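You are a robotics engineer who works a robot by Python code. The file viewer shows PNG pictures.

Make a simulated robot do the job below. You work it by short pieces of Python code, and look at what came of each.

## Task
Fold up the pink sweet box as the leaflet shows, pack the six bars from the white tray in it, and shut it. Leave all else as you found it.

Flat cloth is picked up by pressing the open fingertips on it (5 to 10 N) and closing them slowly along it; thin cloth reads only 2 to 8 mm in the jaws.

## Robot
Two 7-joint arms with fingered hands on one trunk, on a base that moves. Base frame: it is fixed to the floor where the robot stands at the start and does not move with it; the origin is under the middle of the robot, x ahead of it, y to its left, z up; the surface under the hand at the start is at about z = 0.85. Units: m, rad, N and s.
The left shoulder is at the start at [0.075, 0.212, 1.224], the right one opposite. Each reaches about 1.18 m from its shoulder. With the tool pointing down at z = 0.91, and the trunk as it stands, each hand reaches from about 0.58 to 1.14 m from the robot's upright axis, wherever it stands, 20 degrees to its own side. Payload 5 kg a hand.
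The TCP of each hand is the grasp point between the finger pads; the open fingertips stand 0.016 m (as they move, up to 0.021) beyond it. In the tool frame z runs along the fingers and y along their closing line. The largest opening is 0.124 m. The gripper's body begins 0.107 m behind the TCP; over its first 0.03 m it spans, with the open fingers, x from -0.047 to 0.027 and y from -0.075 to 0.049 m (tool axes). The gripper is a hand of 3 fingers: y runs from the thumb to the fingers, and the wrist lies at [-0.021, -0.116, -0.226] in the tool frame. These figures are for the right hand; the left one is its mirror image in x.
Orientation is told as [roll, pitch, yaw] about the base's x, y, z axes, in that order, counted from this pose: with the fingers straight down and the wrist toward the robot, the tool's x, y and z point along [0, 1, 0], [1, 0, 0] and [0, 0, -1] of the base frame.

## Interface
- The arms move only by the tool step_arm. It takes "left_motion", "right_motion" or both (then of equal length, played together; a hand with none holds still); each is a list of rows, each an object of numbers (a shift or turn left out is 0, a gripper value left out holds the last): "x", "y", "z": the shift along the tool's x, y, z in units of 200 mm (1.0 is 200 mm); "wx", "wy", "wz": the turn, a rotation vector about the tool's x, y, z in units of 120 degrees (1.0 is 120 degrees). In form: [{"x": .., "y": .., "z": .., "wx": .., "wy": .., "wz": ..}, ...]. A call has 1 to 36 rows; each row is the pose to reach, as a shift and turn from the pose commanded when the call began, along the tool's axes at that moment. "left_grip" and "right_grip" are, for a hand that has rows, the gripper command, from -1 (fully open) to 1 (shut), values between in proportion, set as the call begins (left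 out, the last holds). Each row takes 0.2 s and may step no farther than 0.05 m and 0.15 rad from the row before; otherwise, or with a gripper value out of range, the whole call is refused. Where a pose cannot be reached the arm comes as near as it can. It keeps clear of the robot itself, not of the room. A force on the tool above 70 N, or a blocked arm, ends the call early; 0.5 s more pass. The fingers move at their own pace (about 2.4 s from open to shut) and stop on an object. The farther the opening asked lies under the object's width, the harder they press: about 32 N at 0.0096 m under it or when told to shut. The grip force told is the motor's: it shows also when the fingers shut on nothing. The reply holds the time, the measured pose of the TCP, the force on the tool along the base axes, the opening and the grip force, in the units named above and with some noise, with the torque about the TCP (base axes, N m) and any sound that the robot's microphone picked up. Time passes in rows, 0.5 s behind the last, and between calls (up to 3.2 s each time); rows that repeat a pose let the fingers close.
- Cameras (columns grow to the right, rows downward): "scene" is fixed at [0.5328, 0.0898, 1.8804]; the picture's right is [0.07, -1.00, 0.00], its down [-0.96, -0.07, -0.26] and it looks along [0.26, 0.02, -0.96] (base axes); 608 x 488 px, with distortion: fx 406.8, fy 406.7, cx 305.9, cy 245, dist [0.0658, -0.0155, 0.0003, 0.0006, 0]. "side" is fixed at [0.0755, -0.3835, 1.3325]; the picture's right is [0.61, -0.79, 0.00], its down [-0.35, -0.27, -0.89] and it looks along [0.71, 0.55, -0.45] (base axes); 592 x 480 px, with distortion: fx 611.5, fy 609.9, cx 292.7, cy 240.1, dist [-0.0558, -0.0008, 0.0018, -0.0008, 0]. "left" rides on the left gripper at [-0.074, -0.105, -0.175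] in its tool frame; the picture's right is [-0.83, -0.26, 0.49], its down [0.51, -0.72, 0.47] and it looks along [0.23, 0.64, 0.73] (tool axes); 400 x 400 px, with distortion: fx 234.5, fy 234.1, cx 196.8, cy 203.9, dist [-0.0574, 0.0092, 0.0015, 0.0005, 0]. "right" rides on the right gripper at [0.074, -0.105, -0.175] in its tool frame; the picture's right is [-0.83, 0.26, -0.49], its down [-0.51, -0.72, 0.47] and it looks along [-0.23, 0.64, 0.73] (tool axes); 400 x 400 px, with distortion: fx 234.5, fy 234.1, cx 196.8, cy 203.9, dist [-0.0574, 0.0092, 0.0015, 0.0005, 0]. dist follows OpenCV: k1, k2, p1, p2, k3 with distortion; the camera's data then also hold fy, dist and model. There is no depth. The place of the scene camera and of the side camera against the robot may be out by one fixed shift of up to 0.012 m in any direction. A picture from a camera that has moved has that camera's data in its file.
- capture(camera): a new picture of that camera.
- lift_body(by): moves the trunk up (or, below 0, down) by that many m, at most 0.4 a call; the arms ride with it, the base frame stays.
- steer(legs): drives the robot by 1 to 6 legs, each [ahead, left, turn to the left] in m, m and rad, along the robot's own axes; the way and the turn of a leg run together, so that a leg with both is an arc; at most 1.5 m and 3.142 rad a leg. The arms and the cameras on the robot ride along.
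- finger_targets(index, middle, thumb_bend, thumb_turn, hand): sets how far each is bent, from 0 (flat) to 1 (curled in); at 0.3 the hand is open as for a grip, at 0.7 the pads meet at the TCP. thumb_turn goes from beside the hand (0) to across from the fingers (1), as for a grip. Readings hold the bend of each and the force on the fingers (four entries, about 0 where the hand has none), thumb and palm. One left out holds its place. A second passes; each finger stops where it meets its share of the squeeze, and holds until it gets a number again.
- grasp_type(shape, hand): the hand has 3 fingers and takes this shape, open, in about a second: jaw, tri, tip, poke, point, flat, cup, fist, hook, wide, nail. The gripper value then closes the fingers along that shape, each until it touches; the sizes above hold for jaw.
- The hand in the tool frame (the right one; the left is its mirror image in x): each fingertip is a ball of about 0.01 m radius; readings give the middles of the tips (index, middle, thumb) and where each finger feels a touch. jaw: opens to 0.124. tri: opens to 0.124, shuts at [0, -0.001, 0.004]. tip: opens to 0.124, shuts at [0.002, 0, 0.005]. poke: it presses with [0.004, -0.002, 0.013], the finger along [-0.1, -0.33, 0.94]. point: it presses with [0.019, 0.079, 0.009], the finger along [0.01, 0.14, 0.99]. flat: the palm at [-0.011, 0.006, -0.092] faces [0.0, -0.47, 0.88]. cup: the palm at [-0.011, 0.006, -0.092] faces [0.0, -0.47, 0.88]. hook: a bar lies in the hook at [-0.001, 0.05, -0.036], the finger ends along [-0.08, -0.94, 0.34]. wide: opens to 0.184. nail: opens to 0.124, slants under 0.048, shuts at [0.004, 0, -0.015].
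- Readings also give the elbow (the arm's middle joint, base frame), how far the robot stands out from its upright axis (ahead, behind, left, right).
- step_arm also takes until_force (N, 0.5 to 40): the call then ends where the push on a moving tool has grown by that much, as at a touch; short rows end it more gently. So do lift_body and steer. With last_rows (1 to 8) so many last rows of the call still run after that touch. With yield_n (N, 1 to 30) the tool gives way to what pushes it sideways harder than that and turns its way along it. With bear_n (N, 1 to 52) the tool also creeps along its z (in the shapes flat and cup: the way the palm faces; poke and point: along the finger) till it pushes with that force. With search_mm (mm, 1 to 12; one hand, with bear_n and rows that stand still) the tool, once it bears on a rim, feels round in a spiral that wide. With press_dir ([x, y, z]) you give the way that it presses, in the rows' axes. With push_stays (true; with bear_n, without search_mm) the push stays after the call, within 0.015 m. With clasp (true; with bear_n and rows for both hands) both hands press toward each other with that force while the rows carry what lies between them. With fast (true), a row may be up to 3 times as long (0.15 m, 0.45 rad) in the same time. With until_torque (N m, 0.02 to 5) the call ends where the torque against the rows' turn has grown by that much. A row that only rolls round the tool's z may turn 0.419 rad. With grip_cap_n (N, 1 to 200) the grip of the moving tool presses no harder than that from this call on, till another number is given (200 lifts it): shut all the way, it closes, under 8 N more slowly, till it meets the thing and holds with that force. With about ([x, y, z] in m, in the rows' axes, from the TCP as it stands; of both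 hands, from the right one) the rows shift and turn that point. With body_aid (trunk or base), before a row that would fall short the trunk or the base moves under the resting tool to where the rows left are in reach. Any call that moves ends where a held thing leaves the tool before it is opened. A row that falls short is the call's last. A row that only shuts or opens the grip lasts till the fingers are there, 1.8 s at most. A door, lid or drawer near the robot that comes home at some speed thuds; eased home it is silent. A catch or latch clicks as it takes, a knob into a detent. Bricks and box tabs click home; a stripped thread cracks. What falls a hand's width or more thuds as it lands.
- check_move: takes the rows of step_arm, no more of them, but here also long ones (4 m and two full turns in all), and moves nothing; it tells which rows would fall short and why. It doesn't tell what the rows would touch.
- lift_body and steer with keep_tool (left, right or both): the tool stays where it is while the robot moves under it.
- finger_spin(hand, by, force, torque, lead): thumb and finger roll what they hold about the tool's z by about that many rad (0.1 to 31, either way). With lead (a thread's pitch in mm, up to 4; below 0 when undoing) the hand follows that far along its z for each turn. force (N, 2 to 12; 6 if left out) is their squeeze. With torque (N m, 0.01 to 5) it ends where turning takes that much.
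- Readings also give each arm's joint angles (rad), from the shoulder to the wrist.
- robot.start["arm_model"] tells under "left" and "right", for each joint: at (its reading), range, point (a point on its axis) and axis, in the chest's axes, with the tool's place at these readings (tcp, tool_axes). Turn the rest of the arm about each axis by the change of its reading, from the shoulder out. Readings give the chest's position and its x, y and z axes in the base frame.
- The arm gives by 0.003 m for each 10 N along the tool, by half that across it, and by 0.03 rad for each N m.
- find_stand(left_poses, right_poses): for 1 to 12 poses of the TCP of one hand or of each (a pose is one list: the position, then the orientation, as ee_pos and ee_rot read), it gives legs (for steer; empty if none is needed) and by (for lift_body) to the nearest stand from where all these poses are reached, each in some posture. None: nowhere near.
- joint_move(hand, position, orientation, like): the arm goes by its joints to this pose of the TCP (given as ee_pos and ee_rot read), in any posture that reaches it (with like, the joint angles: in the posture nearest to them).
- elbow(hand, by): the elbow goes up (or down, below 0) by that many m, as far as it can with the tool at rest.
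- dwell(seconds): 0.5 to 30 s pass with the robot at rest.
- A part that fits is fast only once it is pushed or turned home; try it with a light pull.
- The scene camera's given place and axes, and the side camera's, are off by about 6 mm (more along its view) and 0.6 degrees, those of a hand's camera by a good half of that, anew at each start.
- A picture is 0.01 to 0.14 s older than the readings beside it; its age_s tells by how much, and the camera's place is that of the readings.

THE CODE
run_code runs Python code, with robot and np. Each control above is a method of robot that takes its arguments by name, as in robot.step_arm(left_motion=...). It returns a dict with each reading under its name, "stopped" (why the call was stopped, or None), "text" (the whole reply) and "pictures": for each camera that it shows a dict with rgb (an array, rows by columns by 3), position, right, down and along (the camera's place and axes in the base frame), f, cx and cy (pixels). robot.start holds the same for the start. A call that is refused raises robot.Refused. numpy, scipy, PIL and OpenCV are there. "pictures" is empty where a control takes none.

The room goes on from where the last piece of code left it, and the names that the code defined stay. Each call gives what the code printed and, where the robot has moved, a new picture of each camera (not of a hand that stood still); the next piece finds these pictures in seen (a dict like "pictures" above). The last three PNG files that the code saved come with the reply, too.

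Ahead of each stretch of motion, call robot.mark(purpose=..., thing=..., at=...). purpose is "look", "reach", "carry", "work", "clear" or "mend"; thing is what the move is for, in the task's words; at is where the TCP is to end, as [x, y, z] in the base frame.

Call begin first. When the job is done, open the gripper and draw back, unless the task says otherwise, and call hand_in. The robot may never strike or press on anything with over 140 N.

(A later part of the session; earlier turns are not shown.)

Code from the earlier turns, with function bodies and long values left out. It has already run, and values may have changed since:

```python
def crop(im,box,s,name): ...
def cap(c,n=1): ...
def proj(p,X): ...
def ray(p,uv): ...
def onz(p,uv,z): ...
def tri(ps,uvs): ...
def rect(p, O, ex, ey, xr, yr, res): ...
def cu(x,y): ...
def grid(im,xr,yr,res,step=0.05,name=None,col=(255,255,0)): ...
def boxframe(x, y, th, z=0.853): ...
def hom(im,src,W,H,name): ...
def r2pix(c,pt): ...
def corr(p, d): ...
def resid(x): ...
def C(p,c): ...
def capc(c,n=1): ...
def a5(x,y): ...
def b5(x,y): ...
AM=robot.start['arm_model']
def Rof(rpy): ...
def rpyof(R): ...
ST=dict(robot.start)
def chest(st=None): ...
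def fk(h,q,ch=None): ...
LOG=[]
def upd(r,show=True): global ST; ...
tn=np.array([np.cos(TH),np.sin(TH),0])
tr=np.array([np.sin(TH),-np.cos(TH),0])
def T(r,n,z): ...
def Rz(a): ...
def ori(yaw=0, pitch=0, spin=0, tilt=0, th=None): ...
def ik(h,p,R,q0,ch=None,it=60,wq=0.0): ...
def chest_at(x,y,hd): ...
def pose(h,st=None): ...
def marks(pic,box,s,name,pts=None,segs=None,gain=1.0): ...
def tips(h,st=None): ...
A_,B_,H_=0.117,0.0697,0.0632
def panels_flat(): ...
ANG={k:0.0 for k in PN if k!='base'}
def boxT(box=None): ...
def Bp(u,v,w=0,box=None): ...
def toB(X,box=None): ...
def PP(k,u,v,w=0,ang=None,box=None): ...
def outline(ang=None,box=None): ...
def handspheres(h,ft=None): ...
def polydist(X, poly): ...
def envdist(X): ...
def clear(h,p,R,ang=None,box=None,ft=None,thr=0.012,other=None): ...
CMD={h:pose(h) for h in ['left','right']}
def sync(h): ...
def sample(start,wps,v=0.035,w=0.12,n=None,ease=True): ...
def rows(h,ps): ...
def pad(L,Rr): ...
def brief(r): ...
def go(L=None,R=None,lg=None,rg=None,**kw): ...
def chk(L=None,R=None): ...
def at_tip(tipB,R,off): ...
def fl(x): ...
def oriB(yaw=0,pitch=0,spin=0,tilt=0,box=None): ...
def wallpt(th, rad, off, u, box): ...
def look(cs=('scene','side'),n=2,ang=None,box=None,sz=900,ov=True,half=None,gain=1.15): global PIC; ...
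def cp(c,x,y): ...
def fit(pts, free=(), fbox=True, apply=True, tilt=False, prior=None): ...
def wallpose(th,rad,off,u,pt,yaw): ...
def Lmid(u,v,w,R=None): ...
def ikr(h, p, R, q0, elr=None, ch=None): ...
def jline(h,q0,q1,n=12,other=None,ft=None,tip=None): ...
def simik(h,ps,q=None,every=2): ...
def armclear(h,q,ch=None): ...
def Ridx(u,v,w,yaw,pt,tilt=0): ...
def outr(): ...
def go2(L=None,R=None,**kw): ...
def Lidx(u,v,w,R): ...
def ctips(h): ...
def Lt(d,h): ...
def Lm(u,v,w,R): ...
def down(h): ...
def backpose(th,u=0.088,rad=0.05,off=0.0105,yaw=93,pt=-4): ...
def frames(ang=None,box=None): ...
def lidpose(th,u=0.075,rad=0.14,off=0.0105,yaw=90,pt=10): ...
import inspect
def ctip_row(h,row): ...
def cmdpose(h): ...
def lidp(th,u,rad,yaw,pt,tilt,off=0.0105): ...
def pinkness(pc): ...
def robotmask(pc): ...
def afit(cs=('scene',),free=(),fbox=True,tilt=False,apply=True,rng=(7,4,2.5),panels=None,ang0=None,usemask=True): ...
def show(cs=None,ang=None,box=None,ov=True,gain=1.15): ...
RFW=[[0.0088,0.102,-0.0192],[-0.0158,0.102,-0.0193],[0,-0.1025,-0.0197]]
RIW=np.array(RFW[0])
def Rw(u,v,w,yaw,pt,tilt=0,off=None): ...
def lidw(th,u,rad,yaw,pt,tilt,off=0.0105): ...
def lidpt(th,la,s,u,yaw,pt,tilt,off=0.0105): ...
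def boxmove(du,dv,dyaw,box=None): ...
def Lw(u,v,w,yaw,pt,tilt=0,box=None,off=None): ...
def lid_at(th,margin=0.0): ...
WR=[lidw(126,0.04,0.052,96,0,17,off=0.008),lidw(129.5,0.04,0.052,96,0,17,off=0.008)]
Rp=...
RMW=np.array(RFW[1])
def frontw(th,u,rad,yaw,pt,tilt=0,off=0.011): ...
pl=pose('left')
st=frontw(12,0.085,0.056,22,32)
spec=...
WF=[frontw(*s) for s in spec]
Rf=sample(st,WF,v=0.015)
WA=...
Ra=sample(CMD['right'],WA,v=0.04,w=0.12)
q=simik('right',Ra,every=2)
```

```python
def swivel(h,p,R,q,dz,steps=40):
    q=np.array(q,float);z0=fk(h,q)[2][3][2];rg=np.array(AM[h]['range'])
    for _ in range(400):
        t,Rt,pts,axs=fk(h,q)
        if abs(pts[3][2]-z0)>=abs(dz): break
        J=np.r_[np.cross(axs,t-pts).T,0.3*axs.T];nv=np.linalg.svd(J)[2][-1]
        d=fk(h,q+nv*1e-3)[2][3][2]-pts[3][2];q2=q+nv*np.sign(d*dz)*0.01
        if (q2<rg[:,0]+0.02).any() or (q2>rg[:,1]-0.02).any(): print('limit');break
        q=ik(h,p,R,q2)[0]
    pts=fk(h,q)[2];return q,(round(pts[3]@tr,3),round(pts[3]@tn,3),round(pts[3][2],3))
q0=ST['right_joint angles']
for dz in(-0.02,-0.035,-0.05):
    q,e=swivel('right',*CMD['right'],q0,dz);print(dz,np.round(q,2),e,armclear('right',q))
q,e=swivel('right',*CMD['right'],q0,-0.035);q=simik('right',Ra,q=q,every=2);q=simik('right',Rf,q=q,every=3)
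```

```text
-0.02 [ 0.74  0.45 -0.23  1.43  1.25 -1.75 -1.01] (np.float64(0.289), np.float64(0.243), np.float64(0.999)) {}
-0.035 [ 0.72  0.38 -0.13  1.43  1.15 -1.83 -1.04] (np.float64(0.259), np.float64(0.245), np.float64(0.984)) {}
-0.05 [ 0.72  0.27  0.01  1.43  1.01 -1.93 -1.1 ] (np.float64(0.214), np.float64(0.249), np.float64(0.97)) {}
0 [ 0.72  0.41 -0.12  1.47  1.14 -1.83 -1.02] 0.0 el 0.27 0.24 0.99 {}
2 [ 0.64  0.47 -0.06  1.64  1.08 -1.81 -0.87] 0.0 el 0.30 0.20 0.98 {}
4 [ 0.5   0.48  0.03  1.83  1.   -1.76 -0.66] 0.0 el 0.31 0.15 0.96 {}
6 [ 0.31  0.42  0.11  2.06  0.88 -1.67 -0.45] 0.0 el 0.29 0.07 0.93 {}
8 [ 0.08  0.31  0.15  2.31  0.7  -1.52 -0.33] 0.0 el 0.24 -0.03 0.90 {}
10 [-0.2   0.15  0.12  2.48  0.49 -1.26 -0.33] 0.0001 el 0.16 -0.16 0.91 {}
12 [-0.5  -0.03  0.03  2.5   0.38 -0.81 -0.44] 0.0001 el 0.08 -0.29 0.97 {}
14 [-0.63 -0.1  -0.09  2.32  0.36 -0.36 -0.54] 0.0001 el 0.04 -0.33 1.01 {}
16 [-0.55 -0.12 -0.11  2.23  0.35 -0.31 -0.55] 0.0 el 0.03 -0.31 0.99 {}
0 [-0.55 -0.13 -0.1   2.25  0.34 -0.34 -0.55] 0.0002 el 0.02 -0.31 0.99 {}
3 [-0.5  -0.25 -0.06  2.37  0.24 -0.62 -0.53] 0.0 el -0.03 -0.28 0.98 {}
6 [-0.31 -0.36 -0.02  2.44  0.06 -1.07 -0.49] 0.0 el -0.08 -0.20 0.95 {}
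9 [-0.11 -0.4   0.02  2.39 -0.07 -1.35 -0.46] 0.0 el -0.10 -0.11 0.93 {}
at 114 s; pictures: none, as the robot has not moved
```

```python
st=frontw(14,0.085,0.056,24,28)
WA=[Rw(0.135,0.106,0.068,88,-2,8),Rw(0.175,0.098,0.078,70,-3,6),Rw(0.172,0.05,0.08,53,0,4),Rw(0.15,-0.04,0.078,40,9,0),Rw(0.118,-0.125,0.062,30,20,0),Rw(0.088,-0.158,0.028,25,26,0),Rw(0.068,-0.15,0.004,24,28,0),st]
robot.mark(purpose='reach',thing='front wall of the pink box',at=fl(st[0]))
r=upd(robot.elbow(hand='right',by=-0.035),False);brief(r)
Ra=sample(CMD['right'],WA,v=0.04,w=0.12)
print([clear('right',*a,ft=RFW,thr=0.01,other=pl) for a in Ra])
q=simik('right',Ra,every=4)
c=robot.check_move(right_motion=rows('right',Ra));print(c['text'])
if 'every row is in reach' in c['text'] and ST['right_elbow']@tr<0.29:
    r=go2(None,Ra);print(outr(),ST['right_joint angles'])
```

```text
t 115.0 stopped: None
  * left_touch: [[-0.015, 0.1101, -0.0125], -, -]
  left tipsB [[-12, 2, 11], [-13, 26, 15], [-213, -12, 40]] F [1.3, 5.9, 31.3] ff [31.9, 0.1, 0.0, 0.0, 0.1, 0.0] op 0.184 err [-0.4 -3.1  1.5] elbow rnz -0.59 0.24 1.03
  right tipsB [[86, 102, 54], [84, 125, 48], [290, 118, 46]] F [0.5, 0.6, -0.7] ff [0.1, 0.1, 0.0, 0.0, 0.0, 0.0] op 0.1832 err [ 2.5 -1.3 -0.9] elbow rnz 0.26 0.25 0.99
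[{}, {}, {}, {}, {}, {}, {}, {}, {}, {}, {}, {}, {}, {}, {}, {}, {'middle-front': 4.2}]
0 [ 0.72  0.41 -0.13  1.46  1.16 -1.82 -1.02] 0.0 el 0.28 0.24 0.99 {}
4 [ 0.48  0.49  0.05  1.81  1.04 -1.71 -0.69] 0.0 el 0.31 0.14 0.96 {}
8 [ 0.06  0.33  0.17  2.28  0.75 -1.48 -0.38] 0.0 el 0.25 -0.04 0.91 {}
12 [-0.45 -0.01  0.06  2.49  0.42 -0.91 -0.46] 0.0001 el 0.08 -0.27 0.96 {}
16 [-0.54 -0.15 -0.08  2.28  0.35 -0.46 -0.58] 0.0 el 0.01 -0.30 0.99 {}
every row is in reach
right fingertips at the last pose, as now bent (base frame): [[0.42, -0.007, 0.852], [0.423, -0.031, 0.852], [0.241, -0.024, 0.756]]
t 118.9 stopped: None
  * left_touch: [[-0.0128, 0.1094, -0.0118], -, -]
  * right joints allow a turn about the tool's z of: [0.0, -5.061]
  left tipsB [[-12, 3, 10], [-13, 26, 14], [-213, -12, 39]] F [2.1, 3.4, 30.8] ff [31.0, 0.0, 0.1, 0.1, 0.0, 0.0] op 0.184 err [-0.5 -3.3  0.3] elbow rnz -0.59 0.24 1.03
  right tipsB [[65, -135, -1], [86, -124, -1], [146, -296, -97]] F [-0.6, 0.4, -0.3] ff [0.0, 0.1, 0.1, 0.0, 0.1, 0.1] op 0.1832 err [ 1.2 -2.5 -1.8] elbow rnz 0.12 -0.29 0.98
0.185 [-0.508, 0.075, -0.195, 2.271, -0.052, -0.417, -0.026]
at 119 s; pictures: scene, right, side
```

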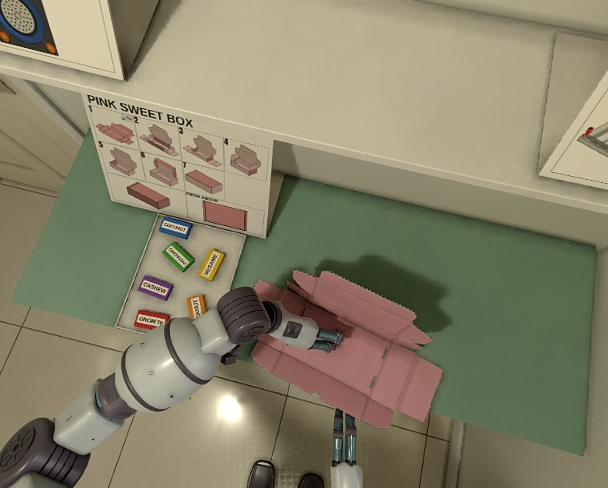

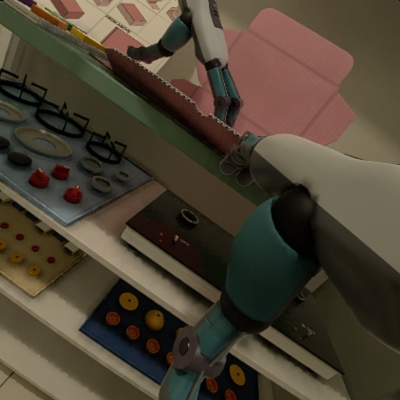

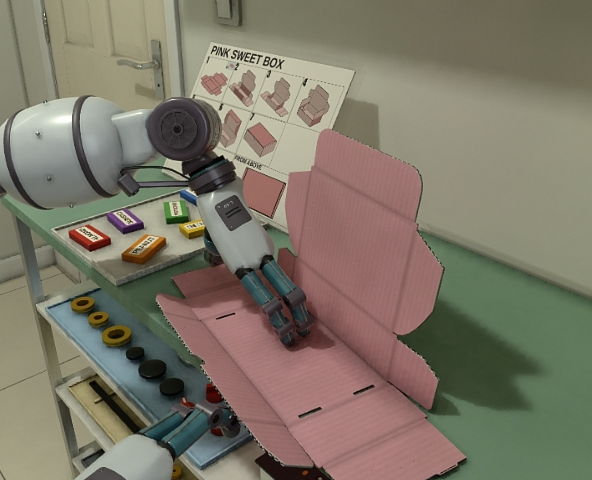

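```python
spec=[(35,0.085,0.054,24,28),(60,0.085,0.053,24,25),(90,0.085,0.052,23,18),(115,0.085,0.052,22,12),(135,0.085,0.052,22,7),(147,0.085,0.052,22,4)]
Rf=sample(CMD['right'],[frontw(*s) for s in spec],v=0.015)
robot.mark(purpose='work',thing='fold the front wall of the pink box',at=fl(Rf[-1][0]))
r=go2(None,Rf)
ANG.update(front=138)
look(['scene','side','right']);afit(('scene',),free=('front',),fbox=True,rng=(4,2),panels=['front','earFR','earFL','sideR','innerR','innerL','tuck','dustR','dustL']);show()
```

```text
t 121.4 stopped: None
  * left_touch: [[-0.0131, 0.1094, -0.0116], -, -]
  * right_touch: [-, [-0.0203, 0.1024, -0.0081], -]
  * right joints allow a turn about the tool's z of: [0.349, -5.061]
  left tipsB [[-10, 4, 10], [-13, 27, 14], [-212, -13, 39]] F [4.3, 3.1, 31.5] ff [31.2, 0.0, 0.0, 0.0, 0.1, 0.0] op 0.1839 err [-0.5 -3.2  0.1] elbow rnz -0.59 0.23 1.03
  right tipsB [[66, -43, 42], [88, -36, 42], [150, -228, 21]] F [-12.7, 2.3, 9.0] ff [0.0, 15.7, 0.0, 0.0, 0.1, 0.0] op 0.1835 err [-1.3 -2.3  3.2] elbow rnz 0.19 -0.10 0.90
scene crop (212, 247, 464, 442) scale 3.6
side crop (149, 105, 487, 480) scale 2.4
right crop (0, 0, 400, 400) scale 2.2
box r -0.0930 n 0.5628 yaw -11.2 [0.8523] {'front': 288.0} n 101 med res 0.51 {'sc.front': 23}
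at 121 s; pictures: scene, right, side, a.png, b.png, c.png
```

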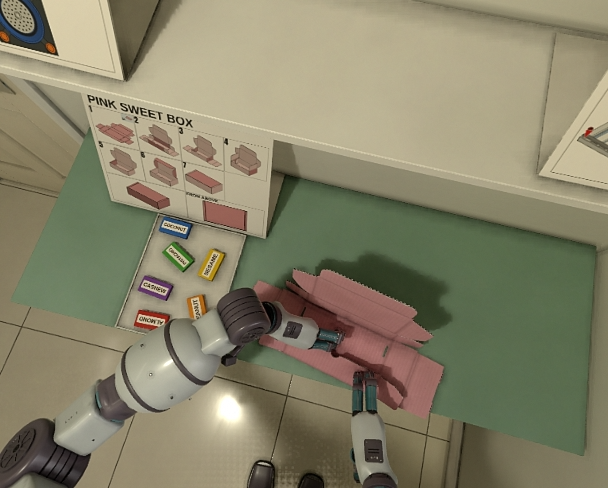

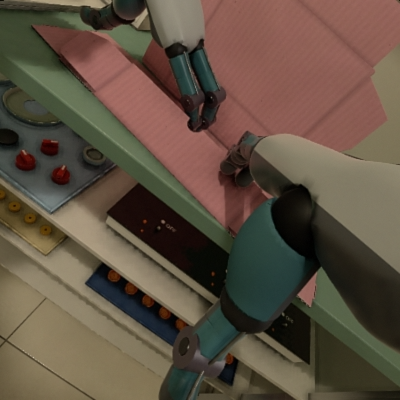

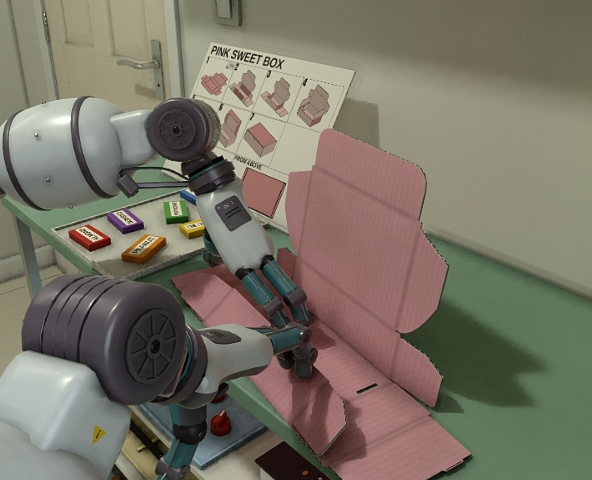

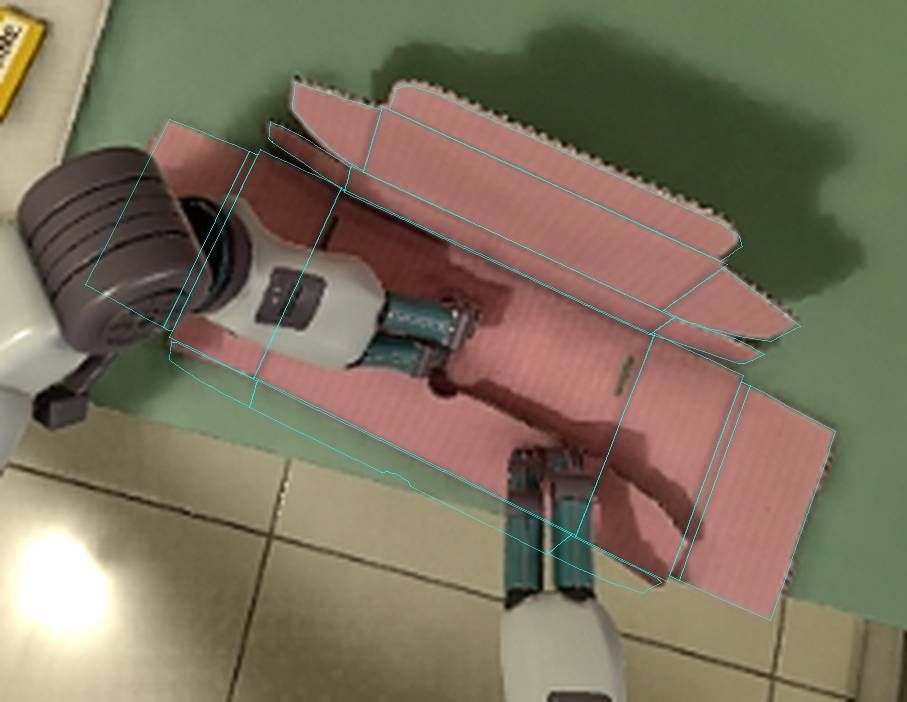

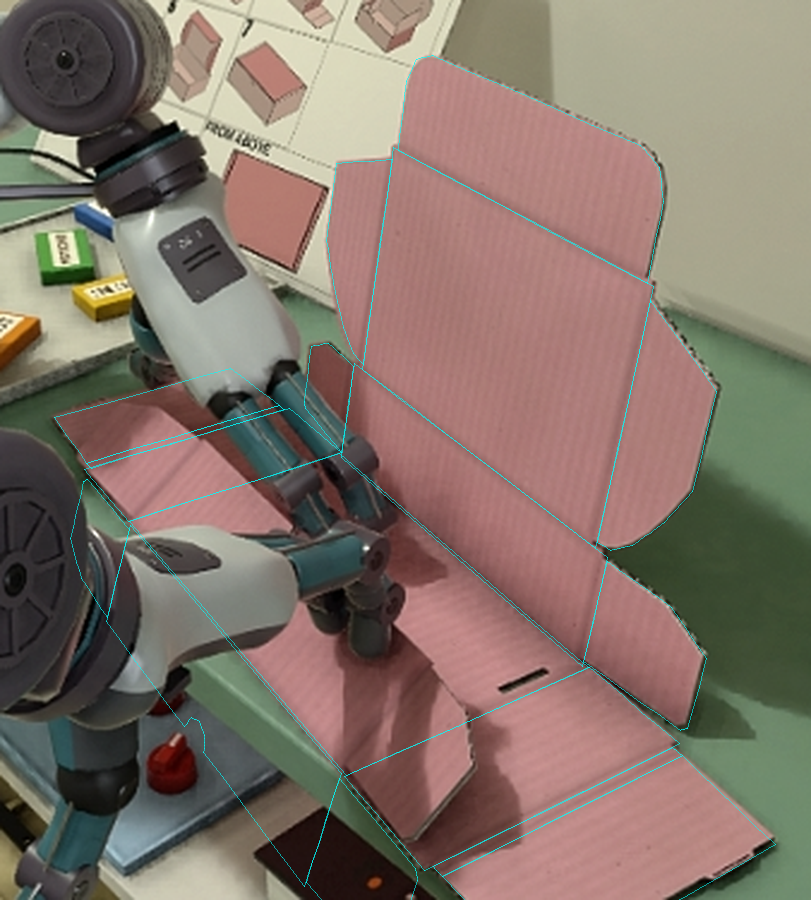

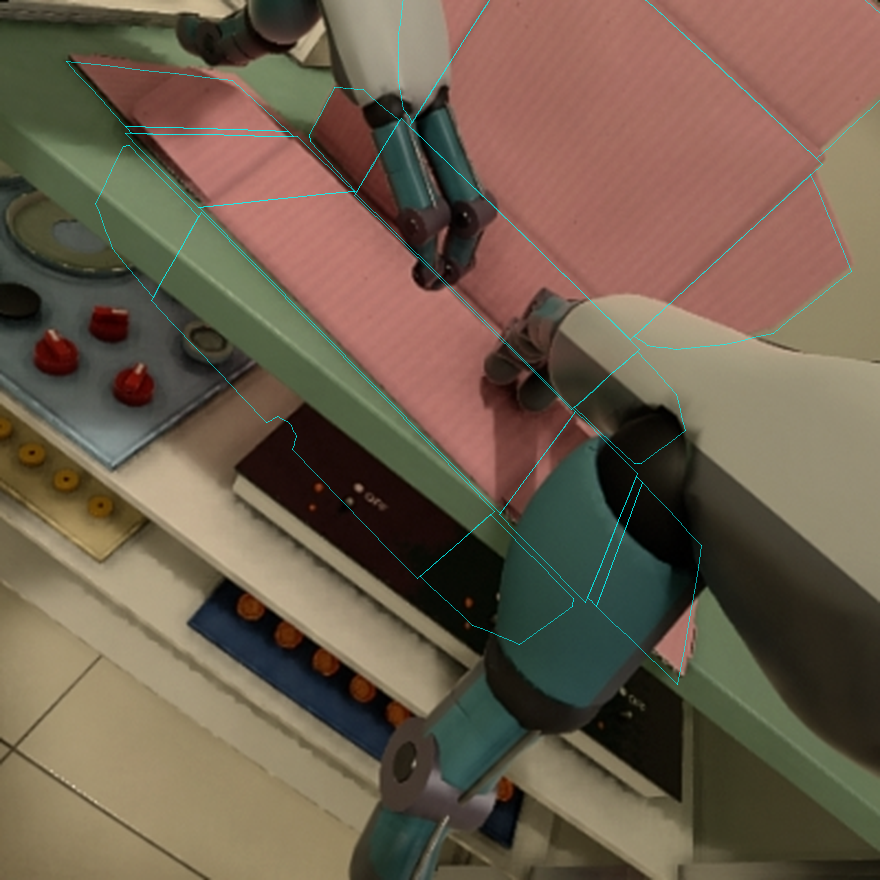

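```python
ANG['front']=139;show(['side','right'])
```

```text
at 121 s; pictures: a.png, b.png
```

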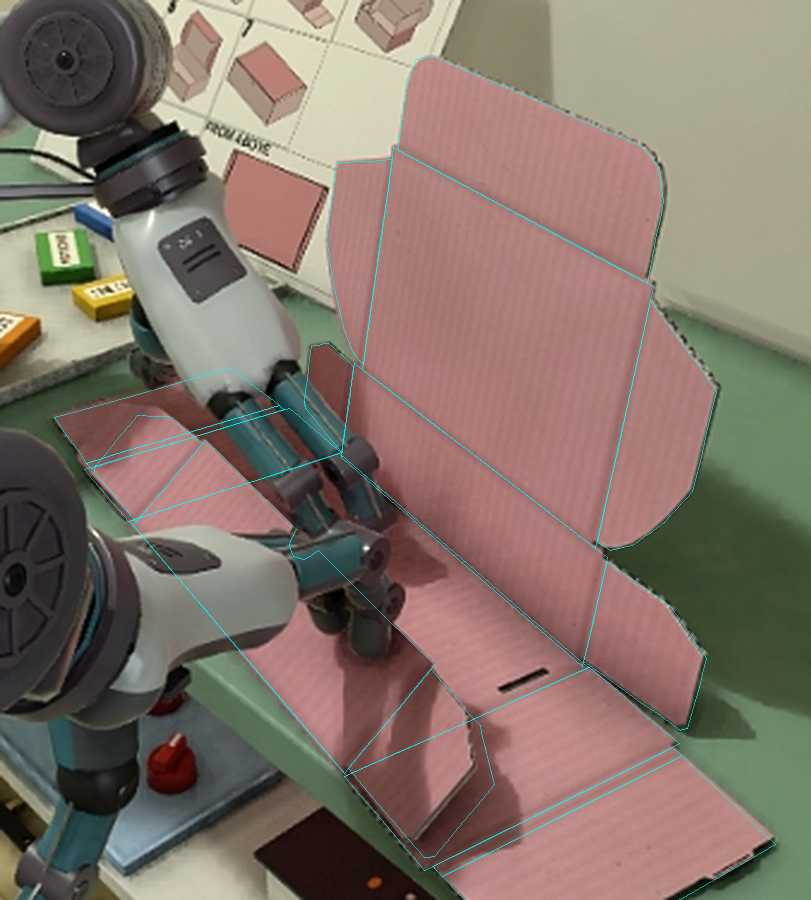

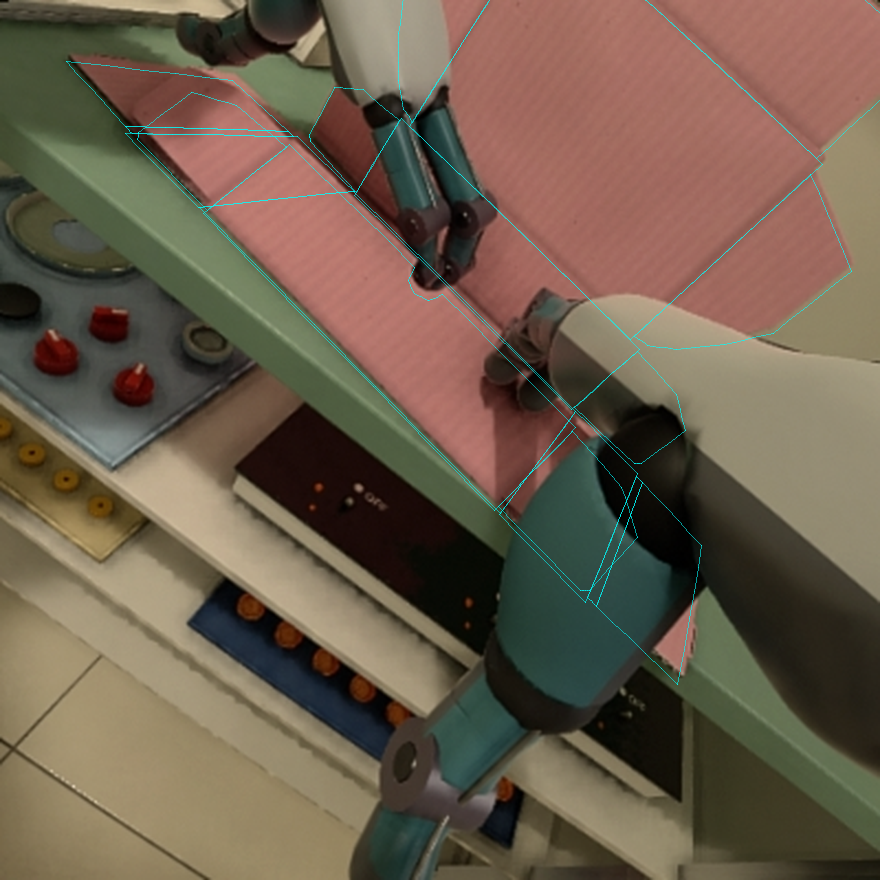

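```python
robot.mark(purpose='work',thing='hold the front wall of the pink box folded so that the crease sets',at=fl(CMD['right'][0]))
r=upd(robot.dwell(seconds=5),False);brief(r)
spec=[(125,0.085,0.052,22,8),(100,0.087,0.052,20,10),(75,0.095,0.052,16,9)]
Rf=sample(CMD['right'],[frontw(*s) for s in spec]+[frontw(62,0.105,0.056,13,8)],v=0.017)
robot.mark(purpose='clear',thing='front wall of the pink box',at=fl(Rf[-1][0]))
r=go2(None,Rf)
ANG.update(front=80,earFR=-8,earFL=-8)
look(['scene','side','right']);afit(('scene','side'),free=('back',),fbox=True,rng=(4,2),panels=['sideR','innerR','innerL','tuck','dustR','dustL','earBR'],usemask=False);show()
```

```text
t 126.4 stopped: None
  * left_mean force: [6.48, -0.08, 30.76]
  * left_touch: [[-0.0139, 0.1095, -0.0121], -, -]
  * right_mean force: [-13.62, 2.21, 8.43]
  * right_touch: [-, [-0.0206, 0.1062, -0.0091], -]
  left tipsB [[-14, 4, 10], [-16, 28, 14], [-215, -11, 40]] F [6.7, -1.1, 31.1] ff [31.0, 0.0, 0.0, 0.0, 0.0, 0.0] op 0.184 err [ 1.4 -3.6  0.9] elbow rnz -0.59 0.23 1.02
  right tipsB [[64, -44, 43], [85, -35, 43], [144, -231, 21]] F [-11.1, 1.2, 7.9] ff [0.0, 14.0, 0.0, 0.1, 0.0, 0.0] op 0.1835 err [ 0.9 -3.8  3.5] elbow rnz 0.19 -0.09 0.90
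t 128.0 stopped: None
  * left_touch: [[-0.015, 0.1099, -0.0113], -, -]
  * right joints allow a turn about the tool's z of: [0.175, -5.411]
  left tipsB [[-14, 5, 10], [-16, 29, 15], [-216, -11, 39]] F [6.6, 0.6, 32.0] ff [31.8, 0.0, 0.1, 0.1, 0.0, 0.0] op 0.1839 err [ 2.2 -3.3  1.3] elbow rnz -0.59 0.23 1.03
  right tipsB [[84, -109, 41], [106, -102, 40], [137, -304, 12]] F [-0.2, 0.6, -0.8] ff [0.0, 0.1, 0.0, 0.0, 0.1, 0.1] op 0.1832 err [ 2.7 -2.8 -2. ] elbow rnz 0.17 -0.18 0.92
scene crop (213, 247, 465, 440) scale 3.6
side crop (149, 105, 493, 480) scale 2.4
right crop (0, 0, 400, 400) scale 2.2
box r -0.0935 n 0.5638 yaw -10.1 [0.8523] {'back': 80.7} n 186 med res 0.52 {}
at 128 s; pictures: scene, right, side, a.png, b.png, c.png
```

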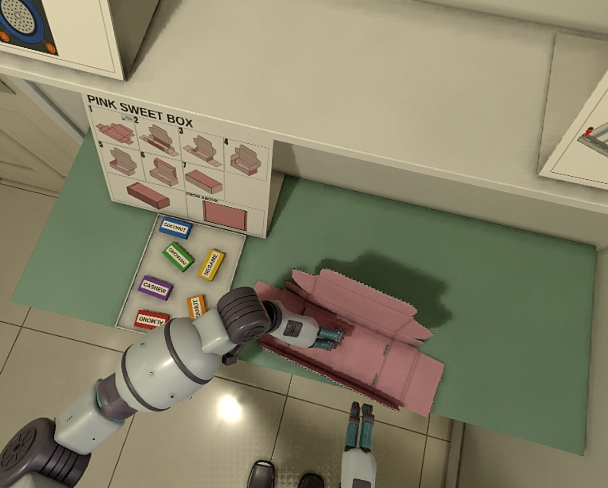

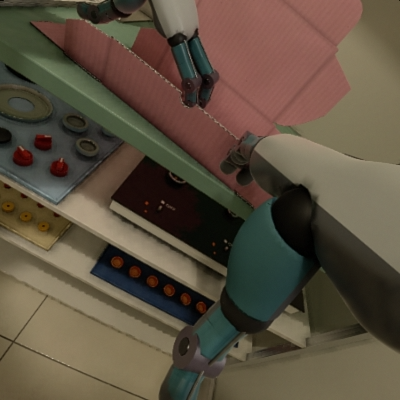

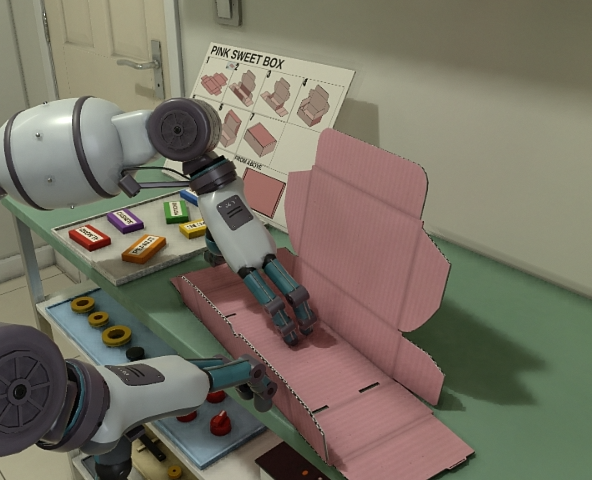

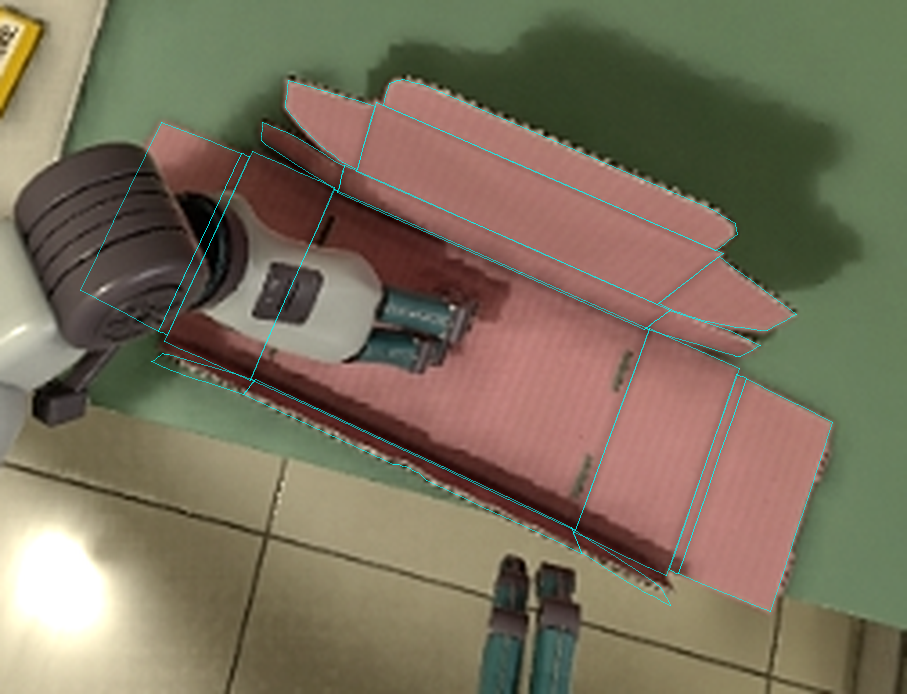

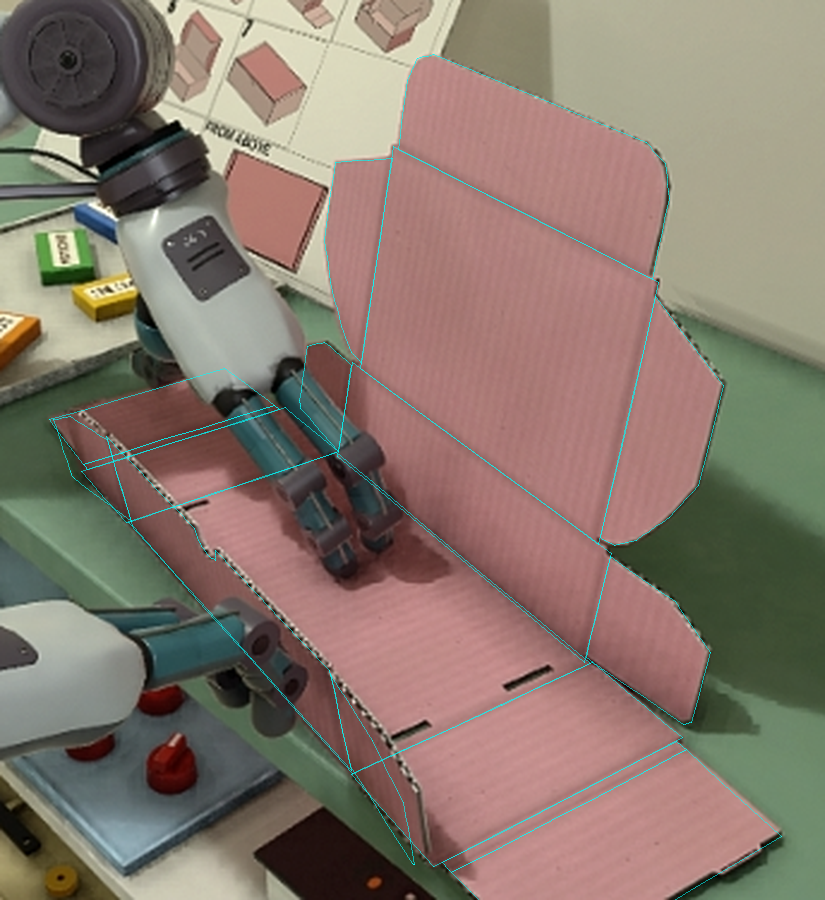

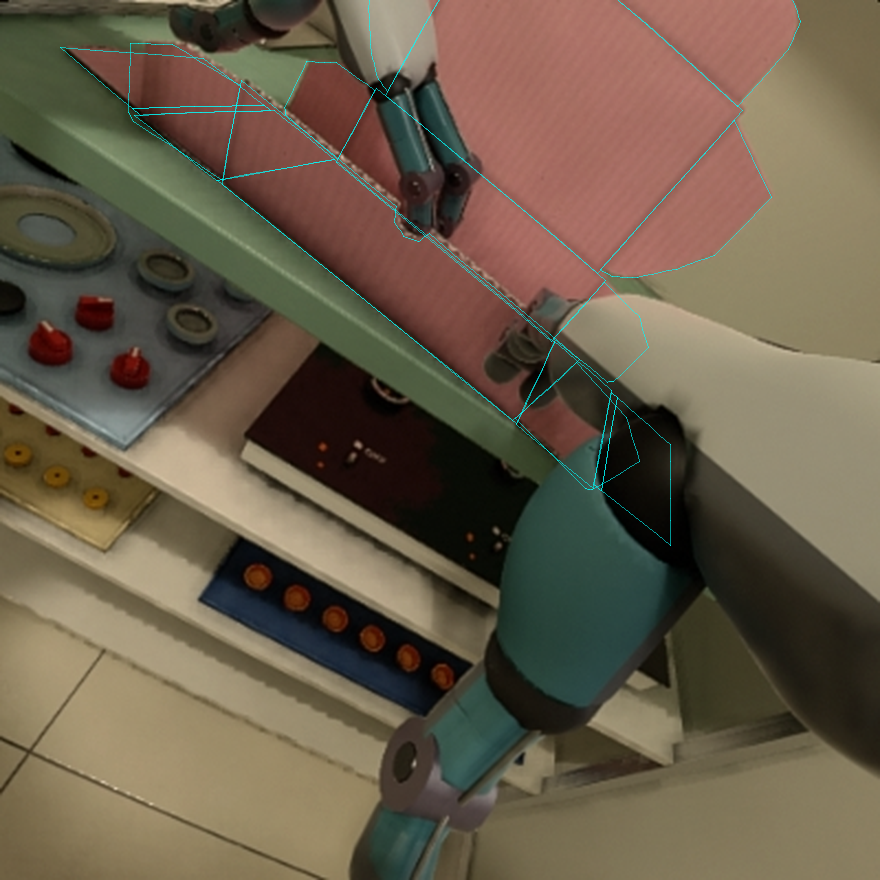

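```python
ANG.update(front=81,earFR=0,earFL=0,back=81)
RTW=np.array(RFW[2])
def ftop(op,h='right'):
    y=op/2+0.01;z=np.interp(op,[0,0.04,0.07,0.1,0.124,0.155,0.184],[0.005,0.0095,0.0105,0.008,0.004,-0.006,-0.019])
    s=1 if h=='right' else -1
    return [[0.009*s,y,z],[-0.016*s,y,z],[0,-y,z-0.001]]
def Hc(u,v,w,yaw,pt,tilt,z=0.0,box=None):
    R=oriB(yaw,pt,0,tilt,box);return Bp(u,v,w,box)-R@np.array([0,0,z]),R
pl=pose('left')
e0=Hc(0.17,0.0,0.05,0,0,35,z=-0.019)
WA=[Rw(0.13,-0.105,0.082,9,6,10),Rw(0.18,-0.02,0.088,3,2,25),Rw(0.19,0.08,0.082,0,0,34),(e0[0]-e0[1][:,2]*0.012,e0[1]),e0]
Ra=sample(CMD['right'],WA,v=0.036)
for i,a in enumerate(Ra): print(i,np.round(toB(a[0]+np.array(RFW)@a[1].T)[[0,2]],3).tolist(),clear('right',*a,ft=RFW,thr=0.012,other=pl))
q=simik('right',Ra,every=4)
e1=Hc(0.146,-0.001,0.03,0,2,35,z=0.01);e2=Hc(0.126,-0.002,0.029,0,4,35,z=0.01);e3=Hc(0.074,-0.002,0.028,0,5,33,z=0.01)
print(np.round(toB(e0[0]),3),np.round(toB(e1[0]),3))
for a,op,ea in((e0,0.155,0),(e1,0.052,62),(e2,0.052,90),(e3,0.052,148)):
    print(op,np.round(toB(a[0]+np.array(ftop(op))@a[1].T),3).tolist(),clear('right',*a,ft=ftop(op),ang={'earFR':ea,'earBR':ea},thr=0.01,other=pl))
simik('right',[e1,e2,e3],q=q,every=1)
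```

```text
0 [[0.096, -0.114, 0.058], [0.142, -0.311, 0.032]] {}
1 [[0.124, -0.107, 0.08], [0.163, -0.307, 0.057]] {}
2 [[0.15, -0.088, 0.086], [0.18, -0.29, 0.068]] {}
3 [[0.169, -0.051, 0.089], [0.191, -0.254, 0.075]] {}
4 [[0.181, -0.014, 0.088], [0.197, -0.218, 0.078]] {}
5 [[0.189, 0.021, 0.086], [0.202, -0.183, 0.079]] {}
6 [[0.193, 0.057, 0.084], [0.202, -0.147, 0.078]] {}
7 [[0.186, 0.087, 0.08], [0.194, -0.117, 0.075]] {}
8 [[0.17, 0.102, 0.065], [0.177, -0.102, 0.06]] {'middle-earBR': 11.7}
9 [[0.163, 0.102, 0.055], [0.17, -0.103, 0.051]] {'index-earBR': 7.2, 'middle-earBR': 6.9, 'thumb-earFR': 10.1}
0 [-0.2   0.34 -0.38  2.51 -0.2  -1.29  0.53] 0.012 el 0.23 -0.16 0.93 {}
4 [ 0.05  1.06 -0.4   2.43  0.35 -0.96  1.33] 0.0 el 0.50 -0.01 1.11 {'rwall': -0.093}
8 [ 0.28  0.95 -0.47  2.14  0.59 -0.8   1.22] 0.0 el 0.47 0.05 1.07 {'rwall': -0.063}
9 [ 0.28  0.93 -0.48  2.13  0.57 -0.8   1.21] 0.0 el 0.46 0.05 1.06 {'rwall': -0.055}
[0.159 0.    0.034] [ 0.152 -0.001  0.038]
0.155 [[0.155, 0.088, 0.045], [0.176, 0.088, 0.03], [0.163, -0.088, 0.04]] {'index-earBR': -2.8, 'middle-earBR': 0.7, 'thumb-earFR': -7.8}
0.052 [[0.139, 0.035, 0.036], [0.16, 0.035, 0.022], [0.146, -0.037, 0.03]] {'index-earBR': -7.4, 'thumb-earFR': -0.2}
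0.052 [[0.12, 0.034, 0.036], [0.141, 0.034, 0.022], [0.125, -0.038, 0.028]] {'index-earBR': -4.9, 'thumb-earFR': 0.2}
0.052 [[0.068, 0.034, 0.036], [0.089, 0.034, 0.022], [0.073, -0.038, 0.026]] {'index-earBR': -0.4, 'middle-earBR': 8.9, 'thumb-earFR': -2.6}
0 [ 0.26  0.9  -0.47  2.15  0.5  -0.82  1.24] 0.0 el 0.45 0.04 1.05 {'rwall': -0.047}
1 [ 0.26  0.84 -0.48  2.16  0.4  -0.85  1.27] 0.0 el 0.43 0.04 1.03 {'rwall': -0.027}
2 [ 0.32  0.71 -0.54  2.16  0.28 -0.97  1.27] 0.0 el 0.39 0.07 0.99 {'rwall': 0.019}
at 128 s; pictures: none, as the robot has not moved
```

```python
print(ST['chest position'],ST['robot x, y, heading'],ST['stands out'])
t,Rt,pts,axs=fk('right',ST['right_joint angles']);print([(round(p@tr,2),round(p@tn,2),round(p[2],2)) for p in pts])
def simch(h,ps,q,ch,every=3):
    mx=-9;mn=9;er=0
    for i,(p_,R_) in enumerate(ps):
        q,e,pts,mg=ik(h,p_,R_,q,ch);mx=max(mx,pts[3]@tr);mn=min(mn,mg.min());er=max(er,e)
    print('   end',np.round(q,2),'el %.2f %.2f %.2f'%(pts[3]@tr,pts[3]@tn,pts[3][2]),'max el r %.2f min margin %.2f err %.4f'%(mx,mn,er),armclear(h,q,ch))
    return q
```

```text
[-0.0045, 0.1264, 1.3612] [-0.0051, 0.1259, -0.158] [0.655, 0.26, 0.557, 0.377]
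[(np.float64(0.0), np.float64(-0.01), np.float64(1.36)), (np.float64(0.09), np.float64(-0.0), np.float64(1.36)), (np.float64(0.12), np.float64(-0.07), np.float64(1.23)), (np.float64(0.18), np.float64(-0.18), np.float64(0.92)), (np.float64(0.12), np.float64(-0.05), np.float64(0.95)), (np.float64(0.01), np.float64(0.2), np.float64(1.07)), (np.float64(0.0), np.float64(0.24), np.float64(1.03))]
at 128 s; pictures: none, as the robot has not moved
```

```python
cp0,cR0=chest()
def shifted(dl,db):
    ch=(cp0-tr*dl-tn*db,cR0);qs={}
    for h in('left','right'):
        q=ST[h+'_joint angles']
        for s in np.linspace(0,1,8)[1:]: q=ik(h,*pose(h),q,(cp0-(tr*dl+tn*db)*s,cR0))[0]
        qs[h]=q
    return ch,qs
uf=Rw(0.232,-0.058,-0.022,0,45,0)
roll=[Rw(0.2,-0.02,0.09,35,30,0),Rw(0.13,0,0.125,70,15,0),Rw(0.06,0,0.08,85,0,0),Hc(0.114,0,0.03,88,0,0)]
for dl,db in((0.12,0.06),(0.16,0.1),(0.2,0.06),(0.1,0.14)):
    ch,qs=shifted(dl,db);print('shift',dl,db,'left q',np.round(qs['left'],2))
    q=simch('right',Ra,qs['right'],ch);q=simch('right',sample(e0,[e1,e2,e3]),q,ch)
    q=simch('right',sample(e3,[e1,Rw(0.24,-0.1,0.03,0,30,0),uf]),q,ch)
    q=simch('right',sample(uf,roll),q,ch)
```

```text
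shift 0.12 0.06 left q [ 0.91  0.36 -0.85  1.58  0.99 -1.29 -0.94]
   end [ 0.21  0.47  0.13  1.91  0.85 -1.15  0.42] el 0.19 -0.03 0.93 max el r 0.21 min margin 0.05 err 0.0002 {}
   end [ 0.22  0.34  0.03  2.    0.59 -1.12  0.52] el 0.13 -0.03 0.91 max el r 0.17 min margin 0.52 err 0.0000 {}
   end [-0.28  0.09  0.22  1.89  0.02  0.01  0.17] el 0.02 -0.26 0.92 max el r 0.18 min margin 0.25 err 0.0000 {}
   end [ 1.62  1.02 -1.88  1.66 -1.08  0.7   2.06] el 0.36 0.21 1.30 max el r 0.44 min margin 0.47 err 0.0002 {'rwall': 0.047}
shift 0.16 0.1 left q [ 0.97  0.26 -0.87  1.42  0.98 -1.27 -0.97]
   end [ 0.3   0.5   0.14  1.77  0.91 -1.14  0.34] el 0.16 -0.03 0.94 max el r 0.19 min margin 0.14 err 0.0001 {}
   end [ 0.3   0.39  0.05  1.88  0.67 -1.1   0.47] el 0.11 -0.03 0.92 max el r 0.15 min margin 0.64 err 0.0000 {}
   end [-0.2   0.17  0.23  1.81  0.13 -0.01  0.11] el 0.02 -0.26 0.91 max el r 0.16 min margin 0.34 err 0.0000 {}
   end [ 1.55  1.   -1.77  1.5  -1.02  0.81  1.94] el 0.31 0.17 1.28 max el r 0.40 min margin 0.58 err 0.0001 {}
shift 0.2 0.06 left q [ 0.94  0.23 -0.9   1.51  0.92 -1.28 -0.88]
   end [ 0.18  0.66  0.13  1.81  1.05 -1.03  0.37] el 0.18 -0.04 0.98 max el r 0.21 min margin 0.11 err 0.0002 {}
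   end [ 0.19  0.55  0.05  1.93  0.78 -1.01  0.53] el 0.14 -0.04 0.95 max el r 0.17 min margin 0.58 err 0.0000 {}
   end [-0.28  0.24  0.26  1.83  0.21  0.04  0.13] el 0.01 -0.25 0.93 max el r 0.18 min margin 0.33 err 0.0000 {}
   end [ 0.91  1.03 -0.88  1.58 -1.41  1.13  2.04] el 0.28 0.13 1.17 max el r 0.36 min margin 0.58 err 0.0001 {}
shift 0.1 0.14 left q [ 1.01  0.3  -0.83  1.34  1.06 -1.26 -1.1 ]
   end [ 0.41  0.33  0.13  1.74  0.75 -1.22  0.32] el 0.15 -0.02 0.92 max el r 0.17 min margin 0.18 err 0.0001 {}
   end [ 0.39  0.21  0.04  1.82  0.52 -1.15  0.42] el 0.09 -0.03 0.90 max el r 0.13 min margin 0.62 err 0.0000 {}
   end [-0.12  0.06  0.19  1.8  -0.03 -0.06  0.15] el 0.02 -0.26 0.89 max el r 0.14 min margin 0.34 err 0.0000 {}
   end [ 1.98  0.67 -2.53  1.42 -0.2   0.56  1.5 ] el 0.27 0.24 1.41 max el r 0.45 min margin 0.00 err 0.0001 {}
at 128 s; pictures: none, as the robot has not moved
```

```python
from PIL import Image
ims=[]
for c in('left','scene','side'):
    pc=capc(c,1);ims.append(pc)
    Image.fromarray(np.clip(pc['rgb']*1.3,0,255).astype(np.uint8)).resize((pc['rgb'].shape[1]*2,pc['rgb'].shape[0]*2)).save({'left':'a','scene':'b','side':'c'}[c]+'.png')
pc=ims[0]
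for px in((385,10),(398,85),(399,200),(300,0)):
    X=onz(pc,*px,0.0) if len(inspect.signature(onz).parameters)>3 else onz(pc,px,0.0);print(px,np.round([X@tr,X@tn],2))
for px in((0,487),(260,470),(300,487),(0,330)):
    X=onz(ims[1],*px,0.0) if len(inspect.signature(onz).parameters)>3 else onz(ims[1],px,0.0);print('scene',px,np.round([X@tr,X@tn],2))
```

```text
(385, 10) [[ 0.53]
 [-0.28]]
(398, 85) [[ 0.22]
 [-0.03]]
(399, 200) [[-0.12]
 [ 0.3 ]]
(300, 0) [[ 1.02]
 [-0.23]]
scene (0, 487) [[-1.22]
 [-0.23]]
scene (260, 470) [[-0.24]
 [ 0.05]]
scene (300, 487) [[-0.06]
 [ 0.03]]
scene (0, 330) [[-1.49]
 [ 0.33]]
at 128 s; pictures: a.png, b.png, c.png
```

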